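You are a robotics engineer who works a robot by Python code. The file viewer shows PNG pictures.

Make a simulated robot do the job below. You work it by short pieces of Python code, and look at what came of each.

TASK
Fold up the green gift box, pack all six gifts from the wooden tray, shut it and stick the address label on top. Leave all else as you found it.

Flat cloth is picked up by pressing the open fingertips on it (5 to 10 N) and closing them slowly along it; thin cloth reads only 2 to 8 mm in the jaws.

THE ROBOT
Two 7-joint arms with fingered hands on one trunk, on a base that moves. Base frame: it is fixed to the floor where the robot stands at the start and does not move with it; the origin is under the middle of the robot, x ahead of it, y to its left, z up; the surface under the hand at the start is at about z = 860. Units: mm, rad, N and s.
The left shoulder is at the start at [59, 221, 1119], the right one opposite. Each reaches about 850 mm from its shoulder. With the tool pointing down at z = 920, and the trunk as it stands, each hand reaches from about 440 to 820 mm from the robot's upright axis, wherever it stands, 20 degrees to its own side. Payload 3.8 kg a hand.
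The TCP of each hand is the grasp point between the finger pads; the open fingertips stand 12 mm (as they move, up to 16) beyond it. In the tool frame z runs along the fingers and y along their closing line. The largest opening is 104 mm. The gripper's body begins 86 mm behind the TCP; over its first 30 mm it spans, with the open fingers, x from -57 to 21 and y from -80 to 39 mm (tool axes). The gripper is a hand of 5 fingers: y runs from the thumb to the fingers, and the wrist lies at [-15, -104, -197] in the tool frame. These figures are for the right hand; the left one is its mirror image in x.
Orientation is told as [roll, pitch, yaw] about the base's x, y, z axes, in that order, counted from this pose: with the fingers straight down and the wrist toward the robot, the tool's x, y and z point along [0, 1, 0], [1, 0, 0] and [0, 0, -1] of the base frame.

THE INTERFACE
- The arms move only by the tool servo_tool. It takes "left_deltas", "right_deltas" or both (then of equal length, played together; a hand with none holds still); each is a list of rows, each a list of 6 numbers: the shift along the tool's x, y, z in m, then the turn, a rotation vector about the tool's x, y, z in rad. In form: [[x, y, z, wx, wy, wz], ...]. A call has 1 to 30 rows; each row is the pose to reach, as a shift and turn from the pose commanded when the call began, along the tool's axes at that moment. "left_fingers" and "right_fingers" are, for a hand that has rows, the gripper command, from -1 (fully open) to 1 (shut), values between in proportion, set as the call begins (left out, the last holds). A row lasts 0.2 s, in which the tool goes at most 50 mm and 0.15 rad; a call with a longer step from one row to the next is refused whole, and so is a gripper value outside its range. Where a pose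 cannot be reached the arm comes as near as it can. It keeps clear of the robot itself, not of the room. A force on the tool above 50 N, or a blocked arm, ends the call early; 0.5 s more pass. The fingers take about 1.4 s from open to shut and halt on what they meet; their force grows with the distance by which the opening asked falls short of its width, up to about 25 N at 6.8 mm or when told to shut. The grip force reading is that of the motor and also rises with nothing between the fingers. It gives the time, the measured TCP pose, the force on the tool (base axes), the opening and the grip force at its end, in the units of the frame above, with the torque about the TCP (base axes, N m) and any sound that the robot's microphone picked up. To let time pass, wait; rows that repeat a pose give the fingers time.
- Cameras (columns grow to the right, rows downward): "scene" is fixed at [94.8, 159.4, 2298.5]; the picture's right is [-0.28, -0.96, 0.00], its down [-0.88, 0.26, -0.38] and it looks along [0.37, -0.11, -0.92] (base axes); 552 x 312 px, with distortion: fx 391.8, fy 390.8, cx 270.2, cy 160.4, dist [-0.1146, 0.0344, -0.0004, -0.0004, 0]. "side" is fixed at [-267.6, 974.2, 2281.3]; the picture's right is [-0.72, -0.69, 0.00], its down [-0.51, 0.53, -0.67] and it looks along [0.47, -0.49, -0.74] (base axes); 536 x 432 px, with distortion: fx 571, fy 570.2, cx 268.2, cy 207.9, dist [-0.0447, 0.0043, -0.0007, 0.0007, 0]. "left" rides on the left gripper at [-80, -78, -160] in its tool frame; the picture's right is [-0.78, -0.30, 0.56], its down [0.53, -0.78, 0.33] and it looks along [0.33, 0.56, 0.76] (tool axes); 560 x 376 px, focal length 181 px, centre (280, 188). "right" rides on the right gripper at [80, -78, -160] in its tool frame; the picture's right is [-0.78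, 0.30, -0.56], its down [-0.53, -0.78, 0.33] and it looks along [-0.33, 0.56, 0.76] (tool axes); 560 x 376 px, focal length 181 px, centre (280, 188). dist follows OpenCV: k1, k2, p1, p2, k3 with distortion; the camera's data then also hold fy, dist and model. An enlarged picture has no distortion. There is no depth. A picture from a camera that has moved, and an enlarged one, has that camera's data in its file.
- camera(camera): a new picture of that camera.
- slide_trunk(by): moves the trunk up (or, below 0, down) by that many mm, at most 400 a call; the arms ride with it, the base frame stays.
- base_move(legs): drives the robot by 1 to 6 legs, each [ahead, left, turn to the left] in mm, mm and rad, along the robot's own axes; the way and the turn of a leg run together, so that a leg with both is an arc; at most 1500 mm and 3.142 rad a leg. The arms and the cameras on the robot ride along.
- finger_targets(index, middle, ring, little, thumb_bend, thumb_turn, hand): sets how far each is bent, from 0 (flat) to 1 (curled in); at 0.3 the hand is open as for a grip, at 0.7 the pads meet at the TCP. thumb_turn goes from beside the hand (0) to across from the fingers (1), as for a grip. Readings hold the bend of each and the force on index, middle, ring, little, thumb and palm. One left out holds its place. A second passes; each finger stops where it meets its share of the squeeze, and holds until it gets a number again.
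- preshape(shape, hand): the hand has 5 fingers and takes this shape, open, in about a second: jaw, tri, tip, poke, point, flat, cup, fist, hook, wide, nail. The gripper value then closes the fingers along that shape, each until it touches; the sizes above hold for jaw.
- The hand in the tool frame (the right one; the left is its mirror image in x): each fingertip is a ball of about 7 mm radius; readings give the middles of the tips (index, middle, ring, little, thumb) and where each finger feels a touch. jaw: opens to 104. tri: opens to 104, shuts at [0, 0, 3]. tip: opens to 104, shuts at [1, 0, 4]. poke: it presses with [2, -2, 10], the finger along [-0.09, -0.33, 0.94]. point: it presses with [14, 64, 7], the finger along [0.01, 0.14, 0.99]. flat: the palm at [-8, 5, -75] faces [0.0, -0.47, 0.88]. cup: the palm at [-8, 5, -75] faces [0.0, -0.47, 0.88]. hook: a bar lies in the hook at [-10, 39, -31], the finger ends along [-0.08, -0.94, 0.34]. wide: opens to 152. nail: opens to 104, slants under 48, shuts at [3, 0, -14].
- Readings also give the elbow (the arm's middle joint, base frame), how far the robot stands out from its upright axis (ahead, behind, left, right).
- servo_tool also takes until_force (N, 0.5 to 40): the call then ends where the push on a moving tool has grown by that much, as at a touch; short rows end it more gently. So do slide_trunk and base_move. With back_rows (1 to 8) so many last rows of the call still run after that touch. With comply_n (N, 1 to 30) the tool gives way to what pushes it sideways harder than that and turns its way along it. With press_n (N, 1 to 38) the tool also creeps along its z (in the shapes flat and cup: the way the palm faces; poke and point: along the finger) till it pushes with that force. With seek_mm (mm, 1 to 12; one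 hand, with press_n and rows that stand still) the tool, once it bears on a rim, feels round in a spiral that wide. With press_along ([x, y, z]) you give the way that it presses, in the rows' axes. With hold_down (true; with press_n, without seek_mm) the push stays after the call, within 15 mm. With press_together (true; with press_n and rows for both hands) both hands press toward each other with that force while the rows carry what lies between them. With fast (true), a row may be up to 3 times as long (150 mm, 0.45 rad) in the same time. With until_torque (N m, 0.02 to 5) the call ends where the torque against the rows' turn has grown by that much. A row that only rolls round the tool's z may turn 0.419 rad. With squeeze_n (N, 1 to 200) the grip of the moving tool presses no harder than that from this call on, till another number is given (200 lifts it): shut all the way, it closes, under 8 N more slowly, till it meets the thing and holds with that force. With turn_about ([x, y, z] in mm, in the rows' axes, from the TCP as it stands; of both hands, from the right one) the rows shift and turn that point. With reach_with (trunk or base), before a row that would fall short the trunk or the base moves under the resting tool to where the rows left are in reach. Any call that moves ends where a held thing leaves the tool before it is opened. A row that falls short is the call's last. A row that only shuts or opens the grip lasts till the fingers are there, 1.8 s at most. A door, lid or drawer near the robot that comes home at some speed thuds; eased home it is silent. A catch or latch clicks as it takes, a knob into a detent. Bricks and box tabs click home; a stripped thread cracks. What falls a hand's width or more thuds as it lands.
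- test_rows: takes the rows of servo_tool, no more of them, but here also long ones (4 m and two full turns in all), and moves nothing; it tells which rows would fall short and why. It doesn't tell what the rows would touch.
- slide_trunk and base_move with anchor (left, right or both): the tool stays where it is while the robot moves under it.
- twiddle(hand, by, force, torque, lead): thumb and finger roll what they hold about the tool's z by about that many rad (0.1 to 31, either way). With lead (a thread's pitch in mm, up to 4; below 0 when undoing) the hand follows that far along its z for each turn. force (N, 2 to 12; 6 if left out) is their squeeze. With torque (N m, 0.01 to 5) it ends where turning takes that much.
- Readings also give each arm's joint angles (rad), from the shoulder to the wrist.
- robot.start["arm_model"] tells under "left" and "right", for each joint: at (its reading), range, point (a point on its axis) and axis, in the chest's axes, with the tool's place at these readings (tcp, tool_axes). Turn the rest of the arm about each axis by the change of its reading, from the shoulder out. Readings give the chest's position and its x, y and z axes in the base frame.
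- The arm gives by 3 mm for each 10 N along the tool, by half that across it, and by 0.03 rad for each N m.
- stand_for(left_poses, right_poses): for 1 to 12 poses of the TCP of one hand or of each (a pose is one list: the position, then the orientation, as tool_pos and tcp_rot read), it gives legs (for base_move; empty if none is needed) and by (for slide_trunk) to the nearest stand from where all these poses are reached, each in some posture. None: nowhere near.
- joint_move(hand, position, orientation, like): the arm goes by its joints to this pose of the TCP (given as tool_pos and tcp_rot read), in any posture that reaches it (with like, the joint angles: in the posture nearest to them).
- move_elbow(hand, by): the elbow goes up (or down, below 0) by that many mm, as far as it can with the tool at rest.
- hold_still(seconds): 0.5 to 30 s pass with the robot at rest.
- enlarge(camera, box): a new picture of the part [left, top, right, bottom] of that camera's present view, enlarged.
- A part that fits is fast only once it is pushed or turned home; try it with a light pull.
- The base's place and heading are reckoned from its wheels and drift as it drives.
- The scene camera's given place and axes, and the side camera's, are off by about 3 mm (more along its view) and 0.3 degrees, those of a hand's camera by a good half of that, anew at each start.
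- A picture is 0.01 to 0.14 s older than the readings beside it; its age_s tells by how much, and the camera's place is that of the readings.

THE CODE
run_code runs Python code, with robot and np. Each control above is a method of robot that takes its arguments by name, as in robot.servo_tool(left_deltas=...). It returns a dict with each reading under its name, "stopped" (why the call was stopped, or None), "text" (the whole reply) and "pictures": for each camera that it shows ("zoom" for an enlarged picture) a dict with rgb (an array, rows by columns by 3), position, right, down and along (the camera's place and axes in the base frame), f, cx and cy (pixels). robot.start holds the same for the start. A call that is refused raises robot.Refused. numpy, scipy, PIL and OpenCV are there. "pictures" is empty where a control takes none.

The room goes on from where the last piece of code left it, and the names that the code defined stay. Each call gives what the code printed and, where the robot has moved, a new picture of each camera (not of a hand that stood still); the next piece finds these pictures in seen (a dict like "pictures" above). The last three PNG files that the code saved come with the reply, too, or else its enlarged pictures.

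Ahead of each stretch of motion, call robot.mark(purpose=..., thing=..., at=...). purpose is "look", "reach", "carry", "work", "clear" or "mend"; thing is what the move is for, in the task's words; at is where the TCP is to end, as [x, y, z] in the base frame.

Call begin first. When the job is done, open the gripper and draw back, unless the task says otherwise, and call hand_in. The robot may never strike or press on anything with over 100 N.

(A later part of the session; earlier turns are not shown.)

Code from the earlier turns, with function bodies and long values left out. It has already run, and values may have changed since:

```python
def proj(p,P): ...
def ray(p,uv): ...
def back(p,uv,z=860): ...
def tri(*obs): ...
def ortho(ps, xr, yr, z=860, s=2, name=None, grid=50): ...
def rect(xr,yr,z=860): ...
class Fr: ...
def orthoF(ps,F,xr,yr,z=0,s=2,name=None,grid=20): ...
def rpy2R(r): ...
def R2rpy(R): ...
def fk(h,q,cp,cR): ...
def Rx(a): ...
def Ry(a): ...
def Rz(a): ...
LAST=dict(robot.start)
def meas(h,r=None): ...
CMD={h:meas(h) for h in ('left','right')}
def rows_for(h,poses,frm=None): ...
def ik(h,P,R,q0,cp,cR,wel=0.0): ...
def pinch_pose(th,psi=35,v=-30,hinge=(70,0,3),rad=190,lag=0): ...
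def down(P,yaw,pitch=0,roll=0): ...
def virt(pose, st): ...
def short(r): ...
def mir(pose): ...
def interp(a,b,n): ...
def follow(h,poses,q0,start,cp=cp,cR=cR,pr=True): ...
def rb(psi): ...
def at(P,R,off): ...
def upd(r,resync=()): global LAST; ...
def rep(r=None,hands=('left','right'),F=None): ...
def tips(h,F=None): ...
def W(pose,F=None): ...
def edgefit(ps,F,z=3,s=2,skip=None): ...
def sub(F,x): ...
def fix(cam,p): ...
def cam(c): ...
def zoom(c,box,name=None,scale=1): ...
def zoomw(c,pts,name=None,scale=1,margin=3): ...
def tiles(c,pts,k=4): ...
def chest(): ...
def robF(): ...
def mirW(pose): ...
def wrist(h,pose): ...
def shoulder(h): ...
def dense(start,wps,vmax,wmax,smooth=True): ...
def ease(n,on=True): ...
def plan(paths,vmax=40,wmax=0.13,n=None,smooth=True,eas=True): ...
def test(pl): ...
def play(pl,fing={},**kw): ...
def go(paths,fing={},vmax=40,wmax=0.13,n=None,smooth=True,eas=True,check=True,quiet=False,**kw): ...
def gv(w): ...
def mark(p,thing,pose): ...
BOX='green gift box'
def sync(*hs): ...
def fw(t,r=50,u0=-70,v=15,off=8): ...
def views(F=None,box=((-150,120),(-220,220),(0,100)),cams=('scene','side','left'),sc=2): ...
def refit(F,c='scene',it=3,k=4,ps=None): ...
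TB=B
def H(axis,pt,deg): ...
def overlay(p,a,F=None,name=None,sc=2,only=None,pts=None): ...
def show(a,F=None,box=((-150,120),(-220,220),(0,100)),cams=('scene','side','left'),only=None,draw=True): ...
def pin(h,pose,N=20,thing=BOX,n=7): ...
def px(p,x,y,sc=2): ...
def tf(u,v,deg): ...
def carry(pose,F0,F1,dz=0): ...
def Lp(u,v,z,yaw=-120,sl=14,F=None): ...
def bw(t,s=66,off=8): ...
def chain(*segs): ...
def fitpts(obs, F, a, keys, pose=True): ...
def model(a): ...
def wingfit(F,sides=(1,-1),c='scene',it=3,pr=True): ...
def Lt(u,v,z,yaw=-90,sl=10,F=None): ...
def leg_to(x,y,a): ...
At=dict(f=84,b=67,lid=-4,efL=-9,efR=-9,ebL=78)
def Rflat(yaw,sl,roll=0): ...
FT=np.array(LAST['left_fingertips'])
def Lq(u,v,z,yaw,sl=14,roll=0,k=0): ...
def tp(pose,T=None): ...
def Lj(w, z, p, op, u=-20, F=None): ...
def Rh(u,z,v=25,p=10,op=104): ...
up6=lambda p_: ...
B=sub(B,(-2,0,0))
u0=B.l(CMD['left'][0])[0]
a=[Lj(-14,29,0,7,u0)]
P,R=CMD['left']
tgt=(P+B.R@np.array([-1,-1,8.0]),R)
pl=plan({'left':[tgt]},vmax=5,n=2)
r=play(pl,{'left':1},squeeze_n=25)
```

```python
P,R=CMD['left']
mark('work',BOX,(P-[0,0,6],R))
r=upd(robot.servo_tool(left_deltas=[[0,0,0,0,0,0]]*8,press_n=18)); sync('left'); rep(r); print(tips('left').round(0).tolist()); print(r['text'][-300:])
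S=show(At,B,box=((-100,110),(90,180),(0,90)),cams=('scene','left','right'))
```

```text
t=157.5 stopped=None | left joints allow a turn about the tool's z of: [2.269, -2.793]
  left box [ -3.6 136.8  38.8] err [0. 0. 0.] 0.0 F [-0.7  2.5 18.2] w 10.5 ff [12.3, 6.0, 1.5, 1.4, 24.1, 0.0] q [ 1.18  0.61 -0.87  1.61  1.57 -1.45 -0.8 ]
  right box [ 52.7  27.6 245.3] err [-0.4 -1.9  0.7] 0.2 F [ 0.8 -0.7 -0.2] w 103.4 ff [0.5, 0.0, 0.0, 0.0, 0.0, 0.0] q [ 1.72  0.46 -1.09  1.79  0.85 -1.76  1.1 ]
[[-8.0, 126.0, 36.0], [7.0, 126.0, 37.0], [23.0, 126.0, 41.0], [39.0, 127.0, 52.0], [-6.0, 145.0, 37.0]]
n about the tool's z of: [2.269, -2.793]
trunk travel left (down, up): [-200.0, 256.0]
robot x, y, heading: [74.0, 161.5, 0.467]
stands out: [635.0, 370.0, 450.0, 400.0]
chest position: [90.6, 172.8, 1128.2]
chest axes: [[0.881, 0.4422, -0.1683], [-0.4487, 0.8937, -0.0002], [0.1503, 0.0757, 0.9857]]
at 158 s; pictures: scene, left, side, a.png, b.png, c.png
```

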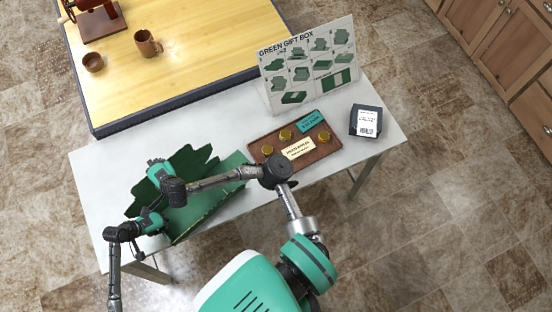

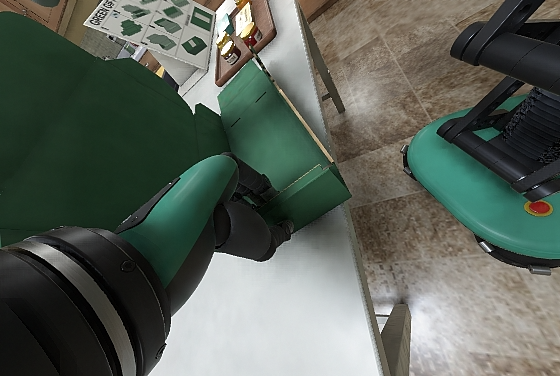

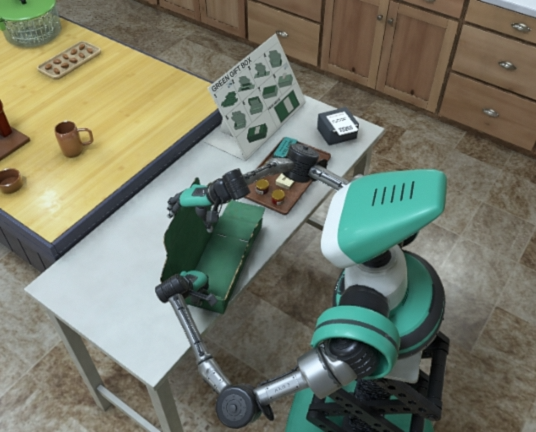

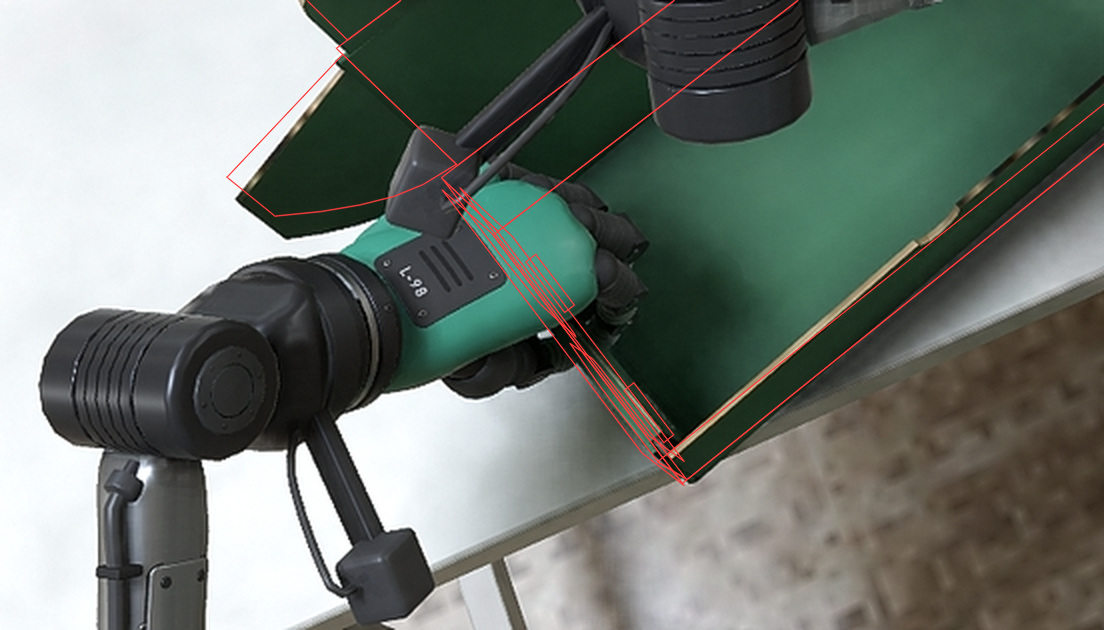

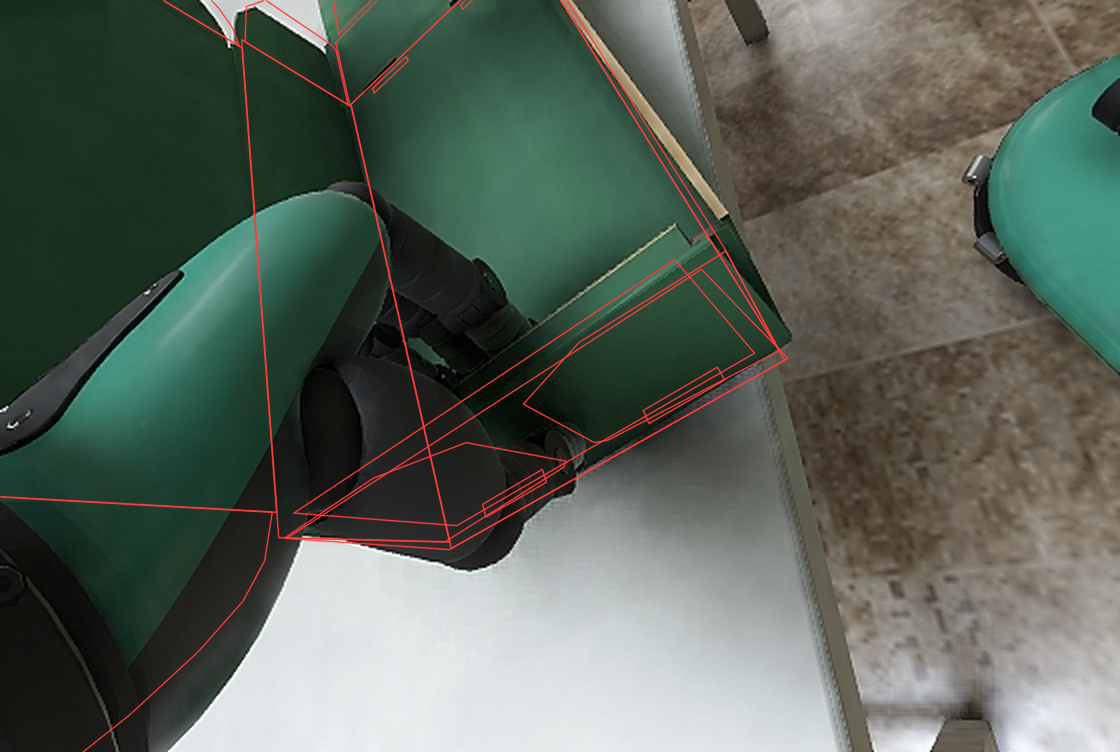

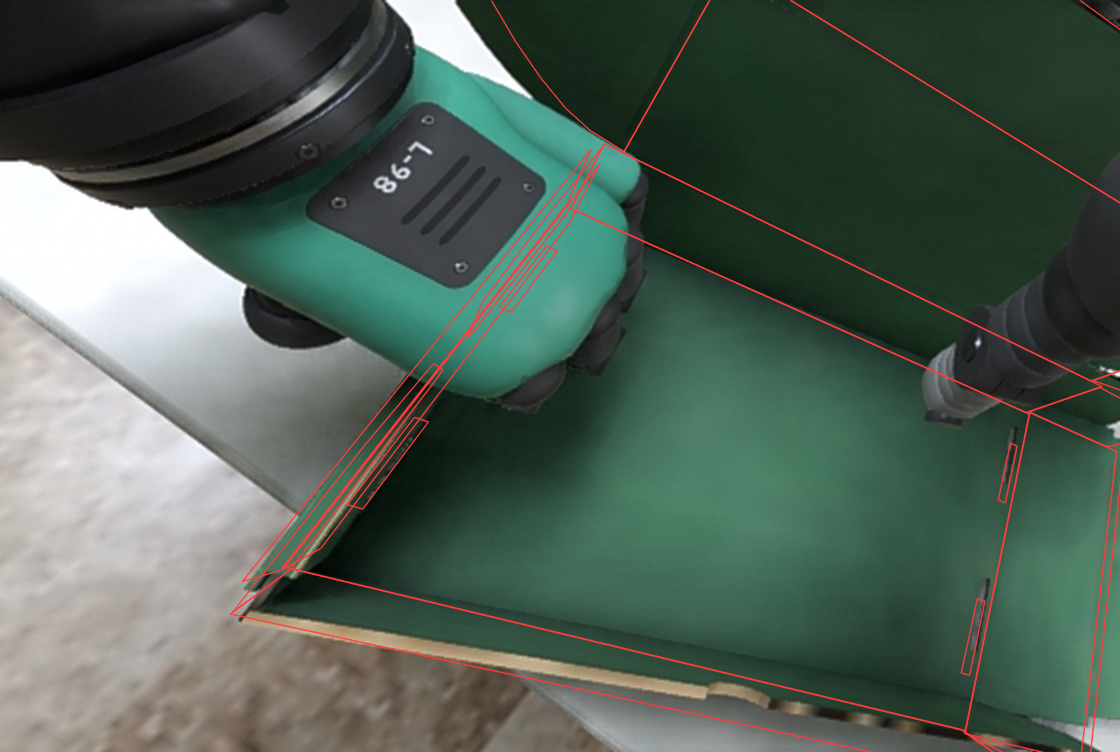

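```python
print(r['text'])
Bn=wingfit(B,(-1,))
pz=zoomw('left',Bn.w(rect((-80,-40),(125,150),0)+rect((-80,-40),(125,150),85)),'a.png',2)
pz2=zoomw('right',Bn.w(rect((-80,-10),(120,150),0)+rect((-80,-10),(120,150),85)),'b.png',2)
pz3=zoomw('scene',Bn.w(rect((-80,-10),(120,150),0)+rect((-80,-10),(120,150),85)),'c.png',2)
```

```text
t: 157.5
left_tool_pos: [498.7, 455.0, 898.8]
left_tcp_rot: [0.005, -0.001, -1.142]
left_ft_force: [-1.7, 2.0, 18.2]
left_mean force: [-1.53, 1.58, 14.51]
left_ft_torque: [-0.01, 0.01, -0.13]
left_grip_width: 10.5
left_grip_force: 25.3
left_shape: jaw
left_bend: [0.68, 0.69, 0.68, 0.7, 0.66, 1.0]
left_finger forces: [12.3, 6.0, 1.5, 1.4, 24.1, 0.0]
left_fingertips: [[-3.9, 11.1, 2.8], [10.7, 11.0, 1.6], [26.8, 11.2, -1.6], [42.5, 10.3, -13.3], [-1.9, -8.5, 1.9]]
left_touch: [[-3.6, 6.3, 3.6], [9.6, 5.6, 1.1], [27.3, 5.1, -1.0], [42.8, 5.4, -13.0], [0.1, -3.1, 1.6]]
left_joint angles: [1.176, 0.611, -0.874, 1.613, 1.574, -1.449, -0.796]
left_elbow: [158.8, 621.6, 1002.3]
right_tool_pos: [595.4, 379.2, 1105.3]
right_tcp_rot: [-0.003, -0.173, 0.43]
right_ft_force: [1.0, -0.3, -0.2]
right_mean force: [0.47, 0.37, 0.24]
right_ft_torque: [0.02, 0.0, -0.01]
right_grip_width: 103.4
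right_grip_force: 0.0
right_shape: jaw
right_bend: [0.3, 0.3, 0.3, 0.31, 0.3, 0.97]
right_finger forces: [0.5, 0.0, 0.0, 0.0, 0.0, 0.0]
right_fingertips: [[6.1, 57.6, 3.3], [-10.8, 59.2, 4.1], [-26.8, 60.2, 0.0], [-43.2, 56.5, -19.1], [0.9, -57.8, 1.7]]
right_touch: [[7.3, 41.7, -19.4], -, -, -, -]
right_joint angles: [1.724, 0.463, -1.087, 1.787, 0.846, -1.756, 1.1]
right_elbow: [516.8, 20.8, 1130.5]
left joints allow a turn about the tool's z of: [2.269, -2.793]
trunk travel left (down, up): [-200.0, 256.0]
robot x, y, heading: [74.0, 161.5, 0.467]
stands out: [635.0, 370.0, 450.0, 400.0]
chest position: [90.6, 172.8, 1128.2]
chest axes: [[0.881, 0.4422, -0.1683], [-0.4487, 0.8937, -0.0002], [0.1503, 0.0757, 0.9857]]
wingfit [ -1.3 -11.2   0. ] 19.09 31 0.36
at 158 s; pictures: a.png, b.png, c.png
```

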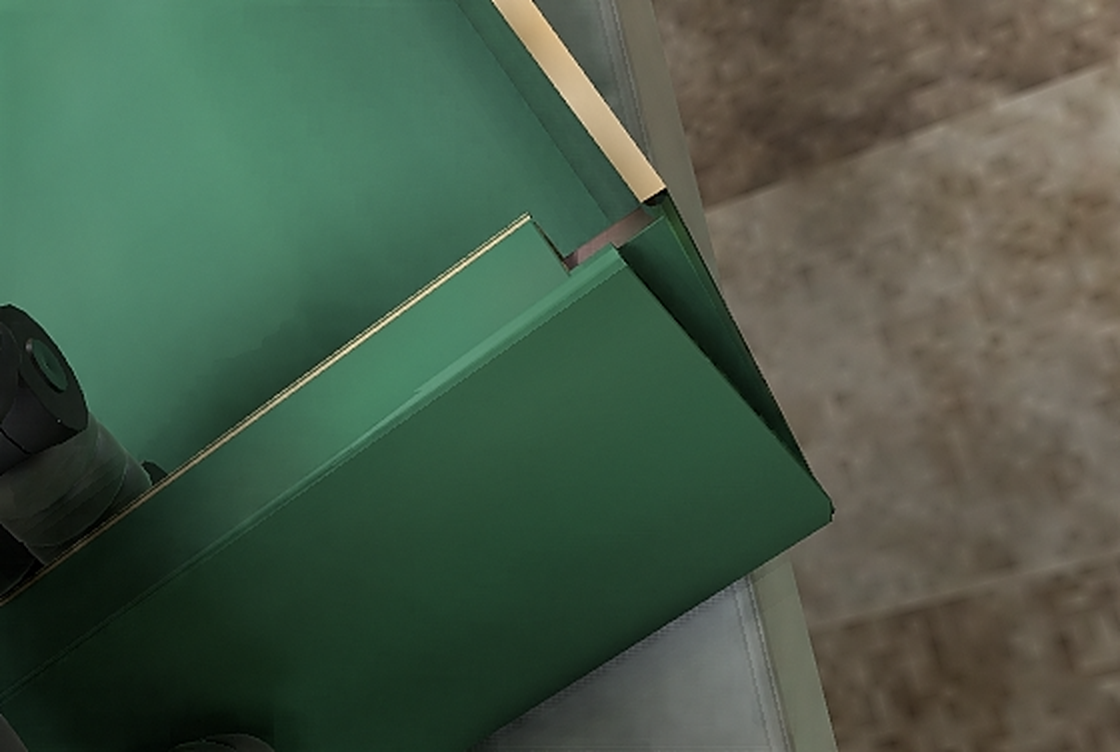

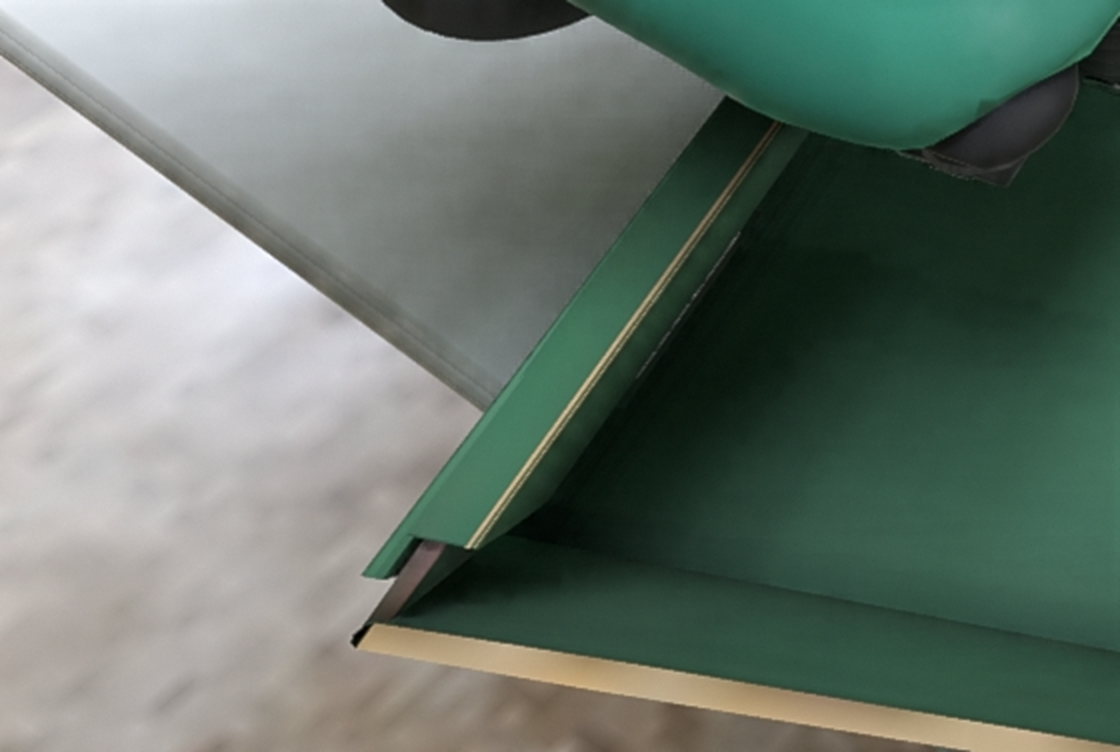

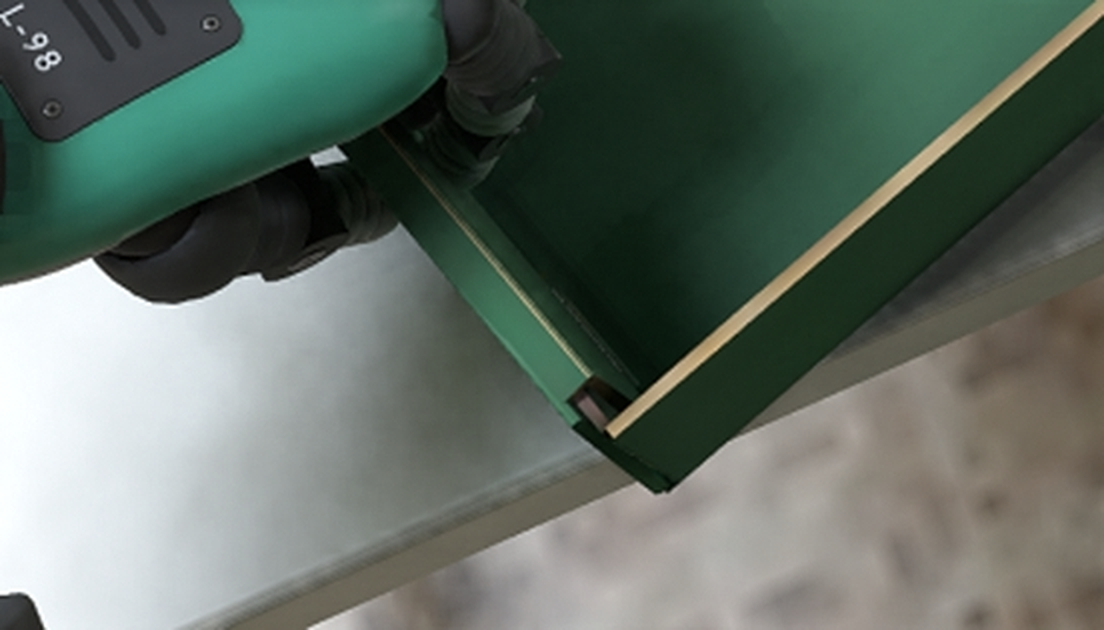

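```python
for nm,o in dict(inner=[(pz,528,213),(pz2,470,548),(pz3,592,378)],outer=[(pz,568,272),(pz2,415,537),(pz3,567,402)],otop=[(pz,620,252),(pz2,364,575),(pz3,573,424)],ftop=[(pz,657,196),(pz2,358,636),(pz3,609,435)],bot=[(pz,832,515),(pz3,668,491)],tabF=[(pz2,638,378),(pz3,617,366)],tabB=[(pz2,738,236),(pz3,553,289)]).items():
    X,e=tri(*[px(*a) for a in o]); s=''
    if len(o)==3: X2,e2=tri(*[px(*a) for a in o[:2]]); X3,e3=tri(*[px(*a) for a in o[::2]]); s=(Bn.l(X2).round(1),e2,Bn.l(X3).round(1),e3)
    print(nm,Bn.l(X).round(1),e,s)
print(Bn.l(meas('left')[0]), tips('left',Bn).round(1))
```

```text
inner [-67.8 135.   78.9] [1.9 2.3 0.6] (array([-67.7, 135.6,  79.9]), array([2.1, 2.1]), array([-69. , 134.6,  79.6]), array([0.7, 0.7]))
outer [-67.7 140.9  77. ] [1.8 2.2 0.6] (array([-67.6, 141.4,  77.8]), array([2., 2.]), array([-68.8, 140.5,  77.6]), array([0.7, 0.7]))
otop [-71.8 142.6  77.7] [2.1 2.4 0.7] (array([-71.8, 143.3,  78.6]), array([2.2, 2.2]), array([-73.1, 142.2,  78.3]), array([1., 1.]))
ftop [-77.  139.3  76.1] [1.9 2.4 0.8] (array([-76.8, 140.1,  77.4]), array([2.1, 2.1]), array([-78.2, 138.8,  76.6]), array([0.8, 0.8]))
bot [-71.9 141.4   5.2] [0.9 0.9] 
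tabF [-46.4 134.7   5.4] [1. 1.] 
tabB [-25.4 135.    1.2] [1.1 1.1] 
[ -1.20899156 139.17501192  38.8       ] [[ -5.6 128.2  36. ]
 [  9.  127.7  37.3]
 [ 25.1 126.9  40.5]
 [ 40.8 127.1  52.3]
 [ -2.7 147.7  36.9]]
at 158 s; pictures: none, as the robot has not moved
```

```python
B=sub(Bn,(-1,0.5,0)); B2=B
P,R=CMD['left']
mark('work',BOX,(P-[0,0,4],R))
r=upd(robot.servo_tool(left_deltas=[[0,0,0,0,0,0]]*7,press_n=32)); sync('left'); rep(r); print(tips('left').round(0).tolist()); print(LAST['left_touch'])
pz=zoomw('left',B.w(rect((-80,-40),(125,150),0)+rect((-80,-40),(125,150),85)),'a.png',2)
pz2=zoomw('right',B.w(rect((-80,-10),(120,150),0)+rect((-80,-10),(120,150),85)),'b.png',2)
```

```text
t=159.4 stopped=None | left joints allow a turn about the tool's z of: [2.269, -2.793] | heard: click, click
  left box [ -0.2 137.9  32.9] err [0. 0. 0.] 0.0 F [-0.8  3.8 27.6] w 11.1 ff [13.1, 7.2, 1.3, 1.4, 27.1, 0.0] q [ 1.16  0.61 -0.88  1.61  1.57 -1.43 -0.81]
  right box [ 51.2  28.2 245. ] err [-0.9 -1.   0.4] 0.2 F [-0.3  0.5 -0.2] w 101.3 ff [0.1, 0.0, 0.0, 0.0, 0.0, 0.0] q [ 1.72  0.46 -1.09  1.79  0.85 -1.76  1.1 ]
[[-5.0, 128.0, 30.0], [9.0, 128.0, 31.0], [26.0, 126.0, 35.0], [42.0, 126.0, 47.0], [-2.0, 146.0, 31.0]]
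[[-4.7, 6.7, 2.9], [10.4, 6.3, 2.3], [26.5, 4.3, -2.0], [43.3, 5.4, -13.1], [0.0, -3.4, 1.1]]
at 159 s; pictures: scene, left, side, a.png, b.png
```

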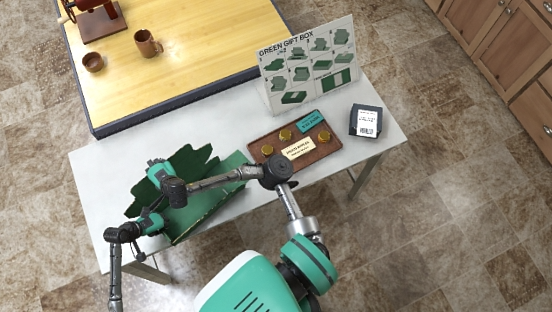

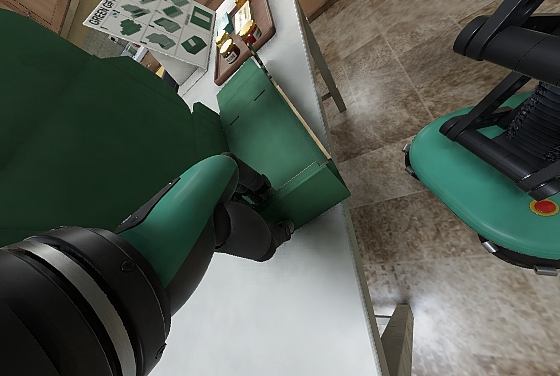

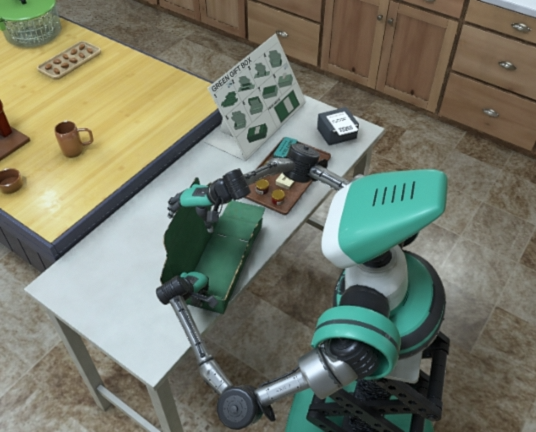

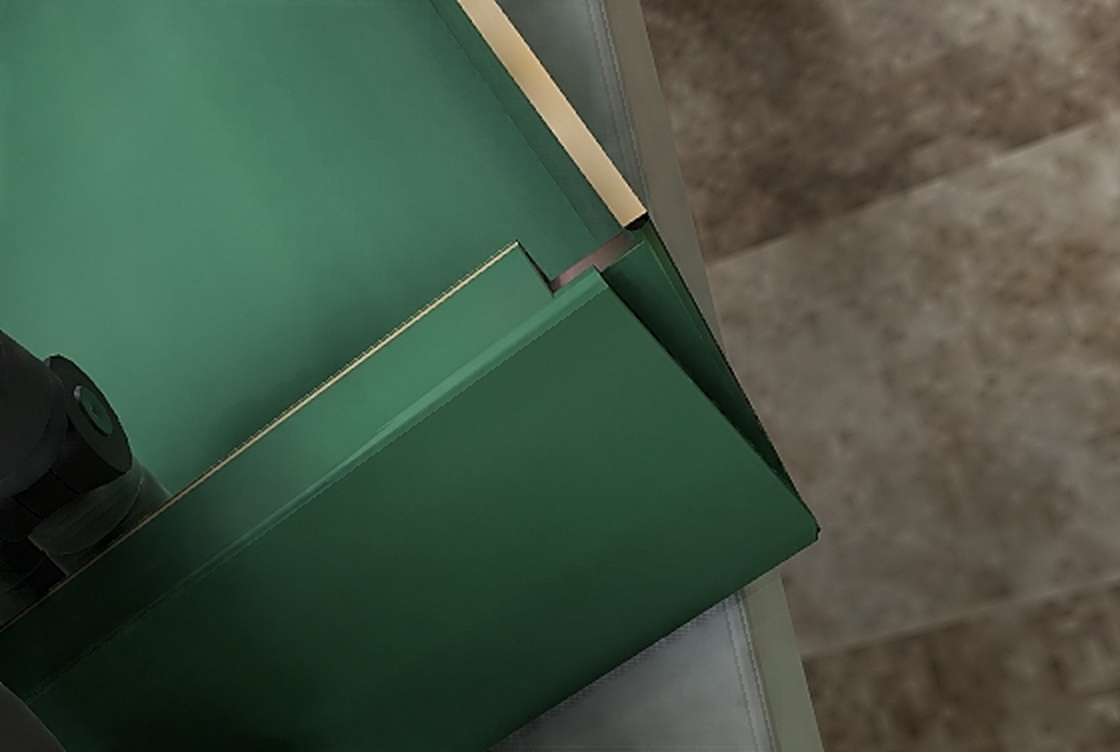

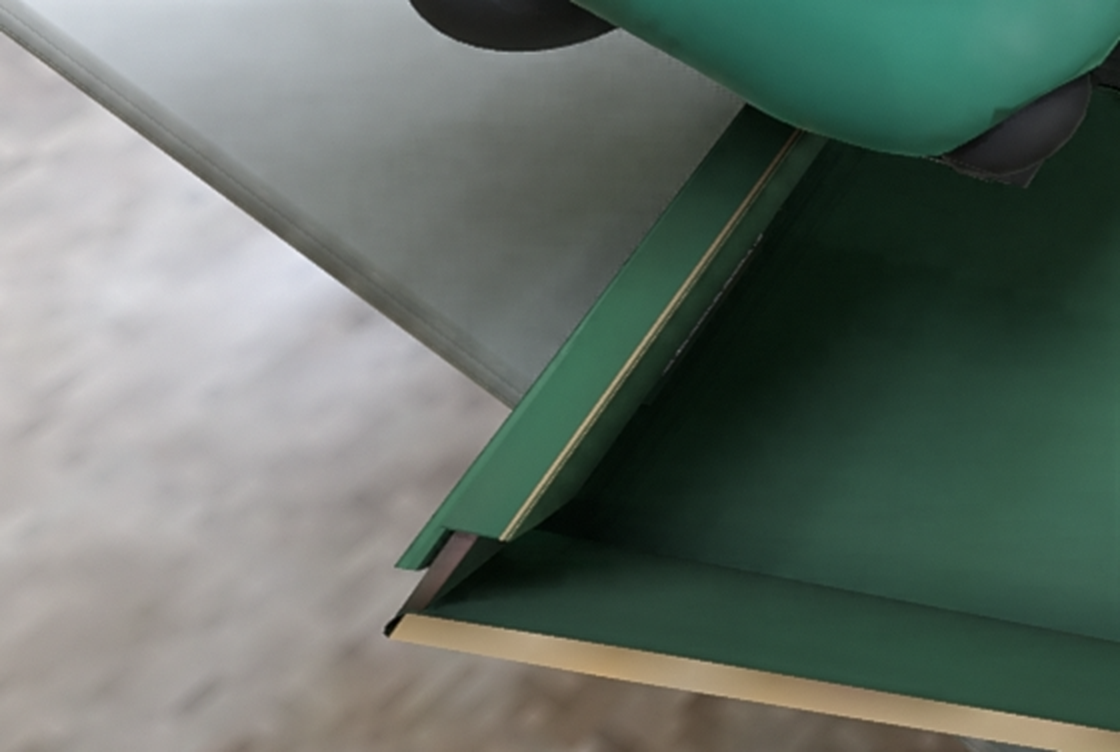

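```python
Bn=wingfit(B,(-1,)); B=sub(Bn,(-1,0.5,0)); B2=B
Bt=tf(-70,60,0)
FTR=FT*[-1,1,1]
def Rq(u,v,z,yaw,sl=14,roll=0,k=0,F=None): return W(at((u,v,z),Rflat(yaw,sl,roll),FTR[k]),F or B)
sync('right','left')
PL,RL=CMD['left']; print(np.array(LAST['left_ft_force']))
Ltg=carry((PL+[0,0,1.5],RL),B,Bt)
PR,RR=CMD['right']
pre=Rq(95,-285,85,90,12,0,4,Bt)
Rpath=[(PR+B.R@[4,0,50],RR), W(down((-10,-170,290),25,12),TB), W(down((-5,-270,190),70,16),TB), pre]
print([TB.l(p_[0]).round(0).tolist() for p_ in Rpath], TB.l(Ltg[0]).round(0))
pl=plan({'right':Rpath,'left':[Ltg]},vmax=42); print(len(pl['left']),test(pl))
print(TB.l([*LAST['robot x, y, heading'][:2],860]), leg_to(*Bt.w([-520,-60,0])[:2],Bt.a))
for nm,w in dict(red=(632,-12),plum=(706,-10),pear=(752,-98),orange=(702,-250),apples=(680,-132),mint=(785,-213),label=(720,-440),t1=(567,20),t2=(765,62)).items(): print(nm,TB.l([*w,860]).round(0))
```

```text
wingfit [ -2.2 -11.5   0. ] 19.3 30 0.23
[-2.4  3.  27.6]
[[41.0, 34.0, 295.0], [-10.0, -170.0, 290.0], [-5.0, -270.0, 190.0], [73.0, -240.0, 37.0]] [-69. 198.  34.]
18 True
[-508.80426694 -112.68809854    0.        ] [-61.880570655085855, 125.05152538649962, -0.3297276414744281]
red [  20. -361.    0.]
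plum [  94. -369.    0.]
pear [ 127. -463.    0.]
orange [  57. -606.    0.]
apples [  51. -486.    0.]
mint [ 144. -581.    0.]
label [  49. -797.    0.]
t1 [ -40. -320.    0.]
t2 [ 162. -306.    0.]
at 159 s; pictures: scene, side, 757_zoom.png, 758_zoom.png, 759_zoom.png
```

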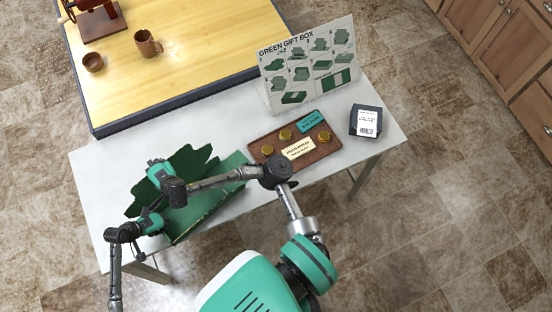

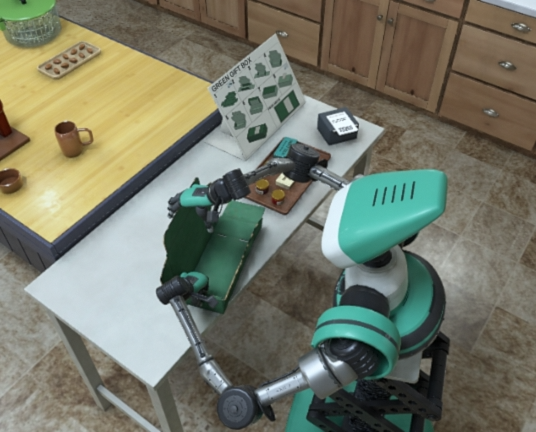

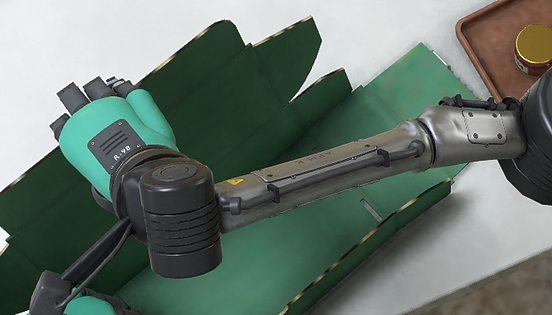

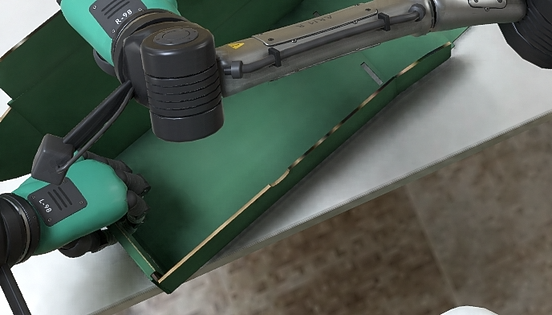

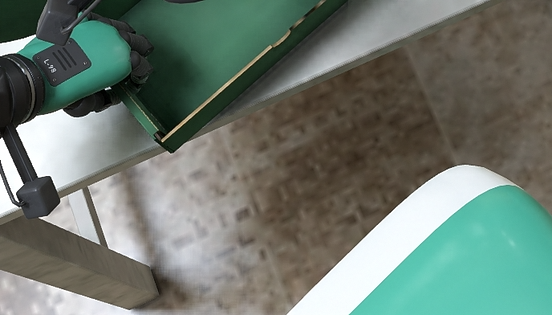

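```python
mark('clear',BOX,CMD['right'])
r=upd(robot.finger_targets(hand='right',index=0,middle=0,ring=0,little=0,thumb_bend=0.9,thumb_turn=0.2)); rep(r)
print(LAST['right_fingertips'],LAST['right_bend'])
S=show(At,B,box=((-100,130),(-200,200),(0,280)),cams=('side','right'),draw=False)
```

```text
t=161.4 stopped=None
  left box [  0.8 137.9  31.8] err [-0.5  0.1 -1.1] 0.1 F [-0.8  4.9 26.4] w 11.1 ff [12.9, 7.1, 1.3, 1.4, 26.8, 0.0] q [ 1.16  0.61 -0.88  1.61  1.57 -1.43 -0.81]
  right box [ 55.7  28.5 244.9] err [ 3.5  0.5 -0.1] 0.0 F [-0.4 -0.1  0.1] w 60.5 ff [0.0, 0.1, 0.0, 0.0, 0.1, 0.1] q [ 1.72  0.46 -1.09  1.78  0.84 -1.75  1.09]
[[9.6, 78.9, -7.4], [-10.9, 105.5, -19.2], [-33.4, 97.3, -24.9], [-52.6, 72.1, -30.8], [57.6, 27.0, -35.3]] [0.15, 0.01, 0.0, 0.06, 0.92, 0.25]
at 161 s; pictures: scene, right, side, a.png, b.png
```

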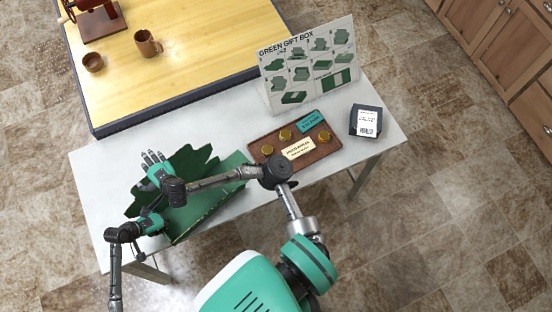

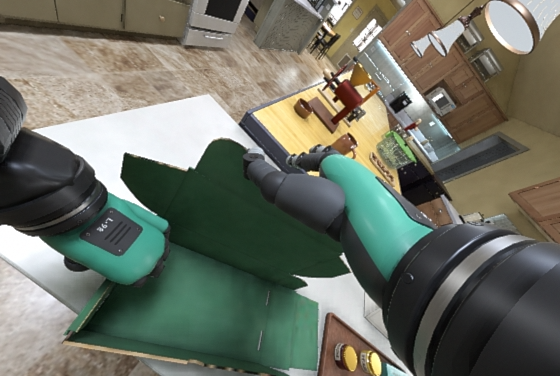

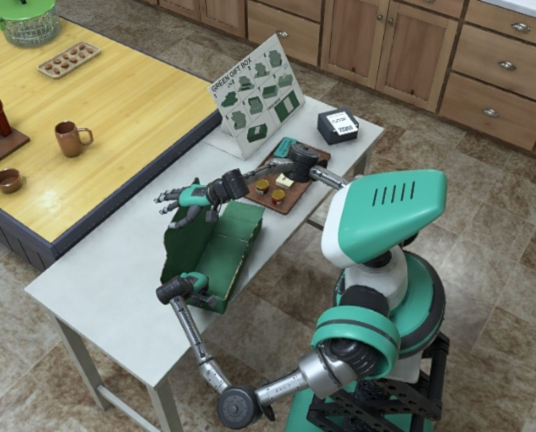

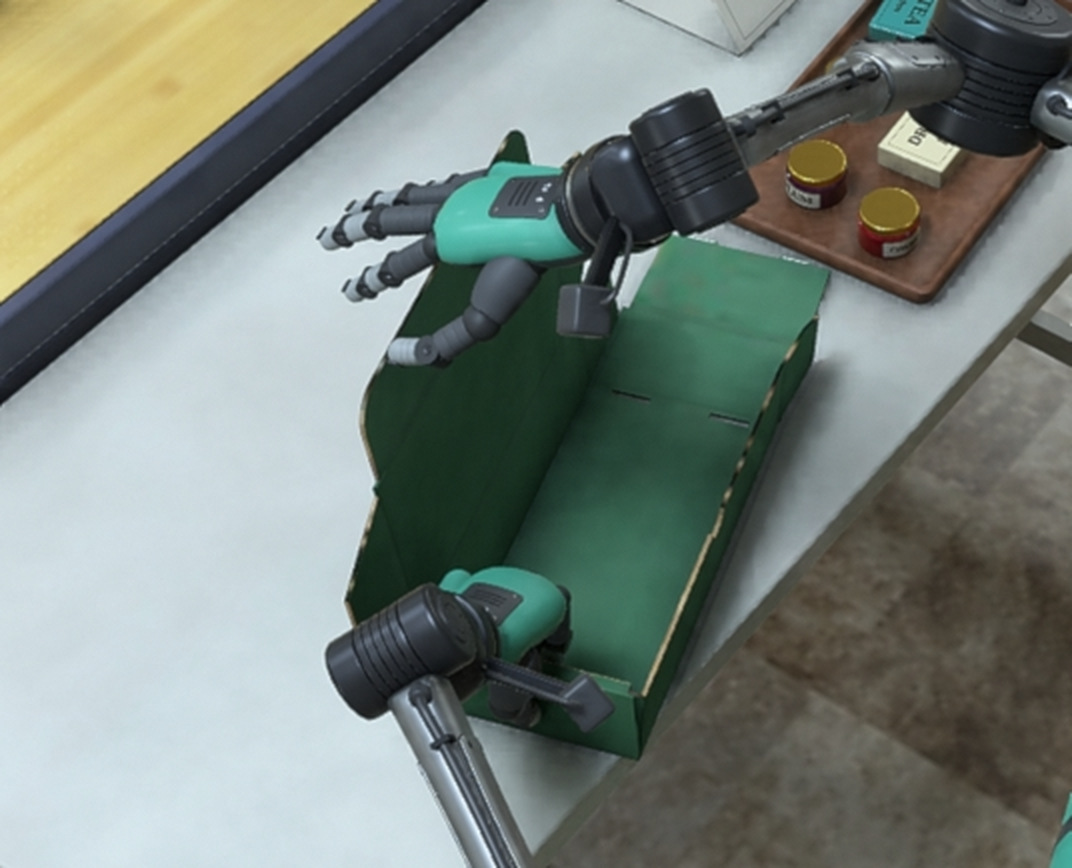

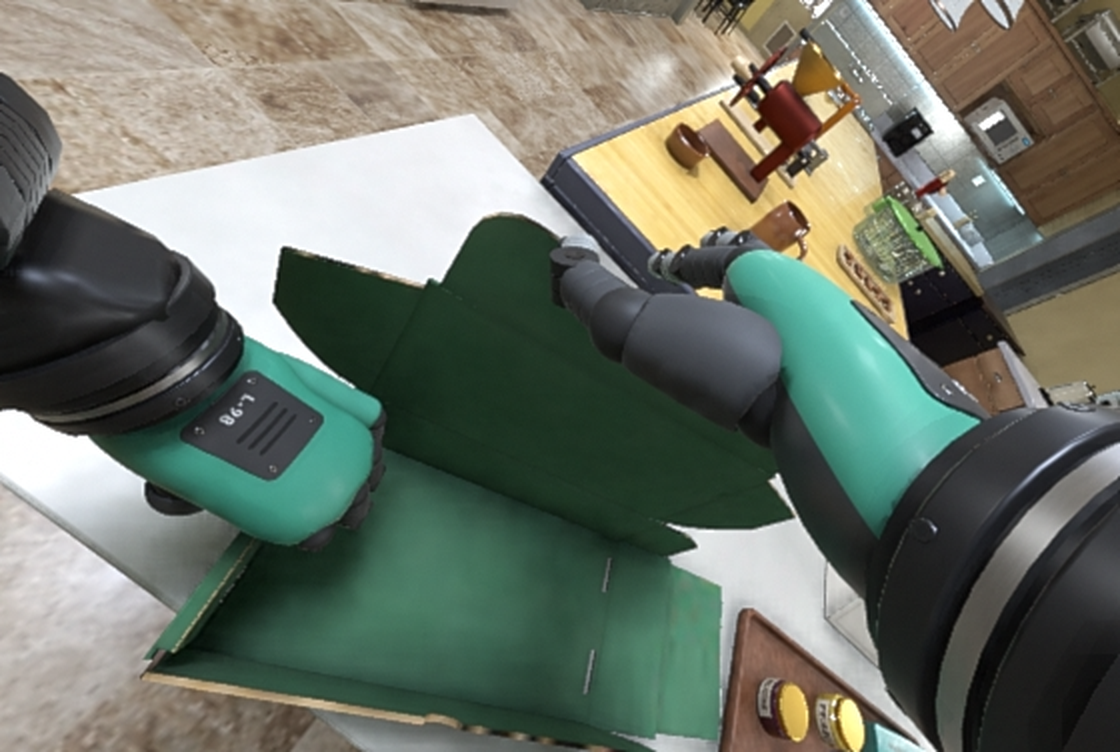

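```python
sync('right','left')
PL,RL=CMD['left']; PR,RR=CMD['right']
L1=(PL+[0,0,9.5],RL); Ltg=carry(L1,B,Bt)
R1=(PR+[0,0,22],RR)
Rpath=[W(down((0,-150,275),25,12),TB), W(down((15,-265,180),70,16),TB), pre]
pl=chain(({'right':[R1],'left':[L1]},dict(vmax=20,n=2,eas=False)),({'right':Rpath,'left':[Ltg]},dict(vmax=42)))
print(len(pl['left'])); assert test(pl)
mark('carry',BOX,Ltg)
r=play(pl); rep(r,F=Bt); print(LAST['right_fingertips'],LAST['right_bend'])
Bn=wingfit(Bt,(-1,))
At.update(f=85,b=86,lid=0,tuck=0,efL=90,ebL=90,oL=90,sL=80,iL=100)
S=show(At,Bn,box=((-100,130),(-300,200),(0,200)),cams=('scene','side','right'))
```

```text
18
t=166.3 stopped=None | left joints allow a turn about the tool's z of: [1.745, -4.014] | right joints allow a turn about the tool's z of: [3.665, -2.094]
  left box [  0.4 135.6  31.9] err [-0.3 -2.3 -9.4] 1.1 F [ 0.1 -3.5  9.4] w 10.3 ff [15.0, 7.3, 0.9, 0.0, 20.1, 0.1] q [ 1.2   0.65 -0.83  1.42  1.72 -1.7  -1.27]
  right box [ 143.4 -298.3   38.2] err [0.1 1.5 1.2] 0.2 F [0.4 0.6 0.2] w 62.6 ff [0.0, 0.0, 0.0, 0.0, 0.0, 0.1] q [ 1.18  1.33 -1.08  1.56  2.31 -1.11 -1.28]
[[11.9, 96.4, -24.2], [-11.0, 105.8, -18.7], [-33.4, 97.3, -24.9], [-54.8, 77.6, -39.1], [52.5, 33.3, -41.8]] [0.0, 0.0, 0.0, 0.0, 0.94, 0.23]
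wingfit [-70.1  55.5   0. ] 5.41 17 0.46
at 166 s; pictures: scene, right, left, side, a.png, b.png, c.png
```

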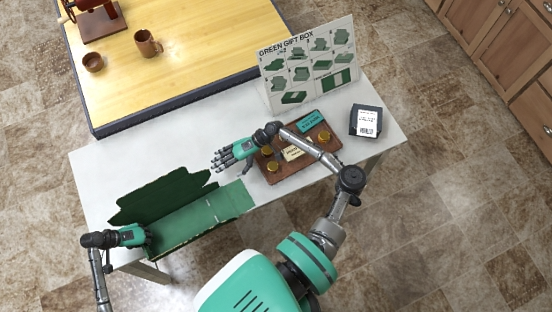

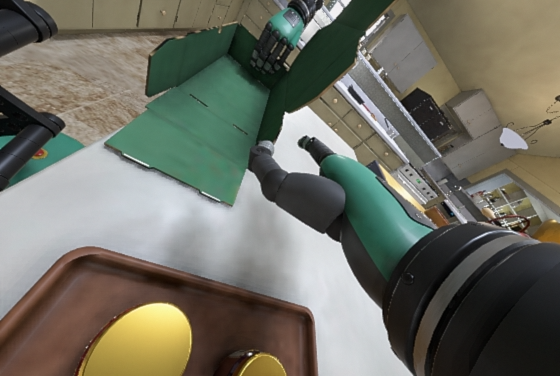

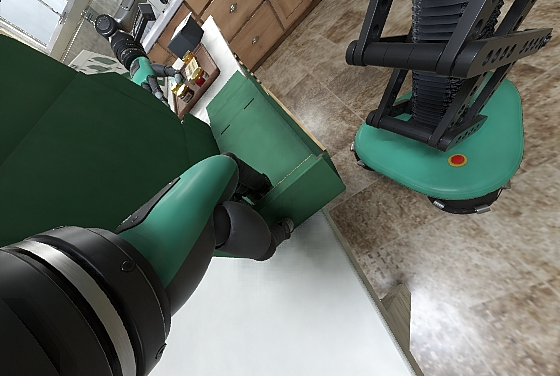

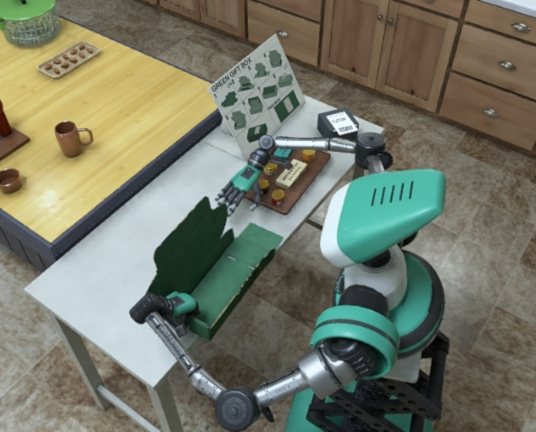

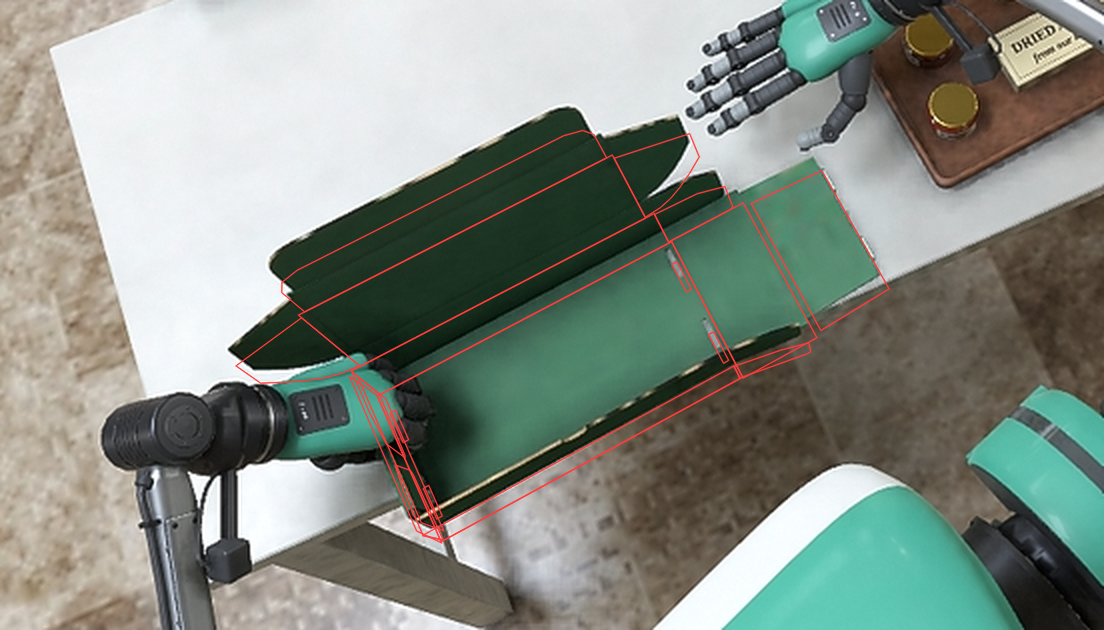

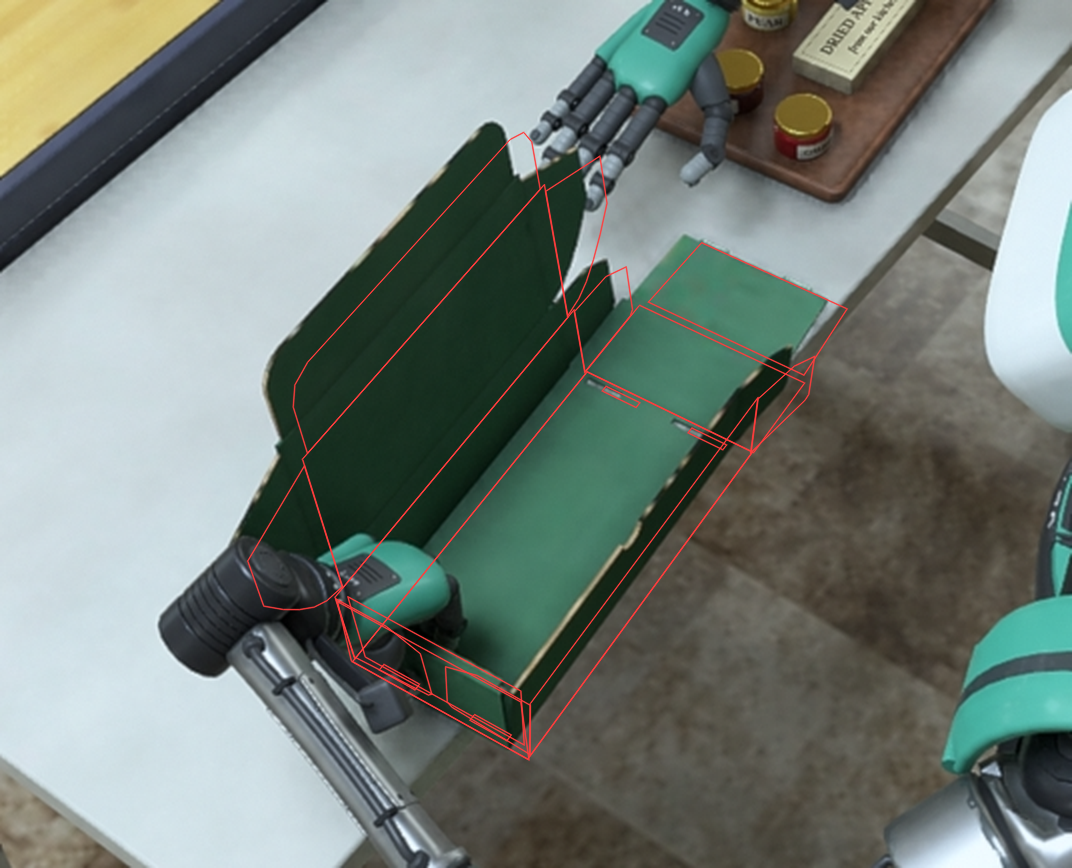

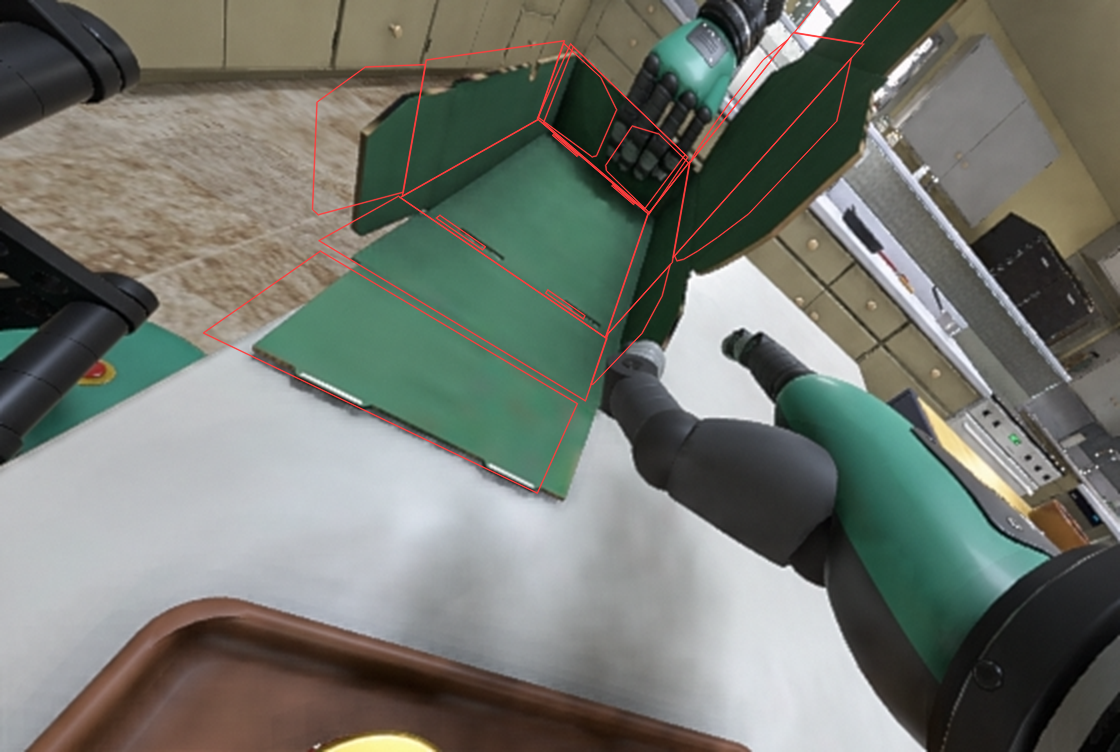

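```python
Bn=wingfit(tf(-57,56,5.5),(-1,)); Bn=wingfit(Bn,(-1,))
S=show(At,Bn,box=((-100,130),(-300,200),(0,200)),cams=('scene','left','right'))
print(Bn.l(meas('left')[0]), tips('left',Bn).round(1), np.degrees(R2rpy(Bn.R.T@meas('left')[1])))
```

```text
wingfit [-55.7  57.5   0. ] 5.45 63 0.21
wingfit [-55.5  57.4   0. ] 5.43 62 0.23
[ -0.89535692 138.89322805  31.9       ] [[ -6.4 127.   28. ]
 [  8.9 125.7  29.1]
 [ 24.3 125.3  32.4]
 [ 40.1 123.6  44.4]
 [ -1.3 145.3  32. ]] [ -0.45836624  -0.34377468 -97.86423407]
at 166 s; pictures: a.png, b.png, c.png
```

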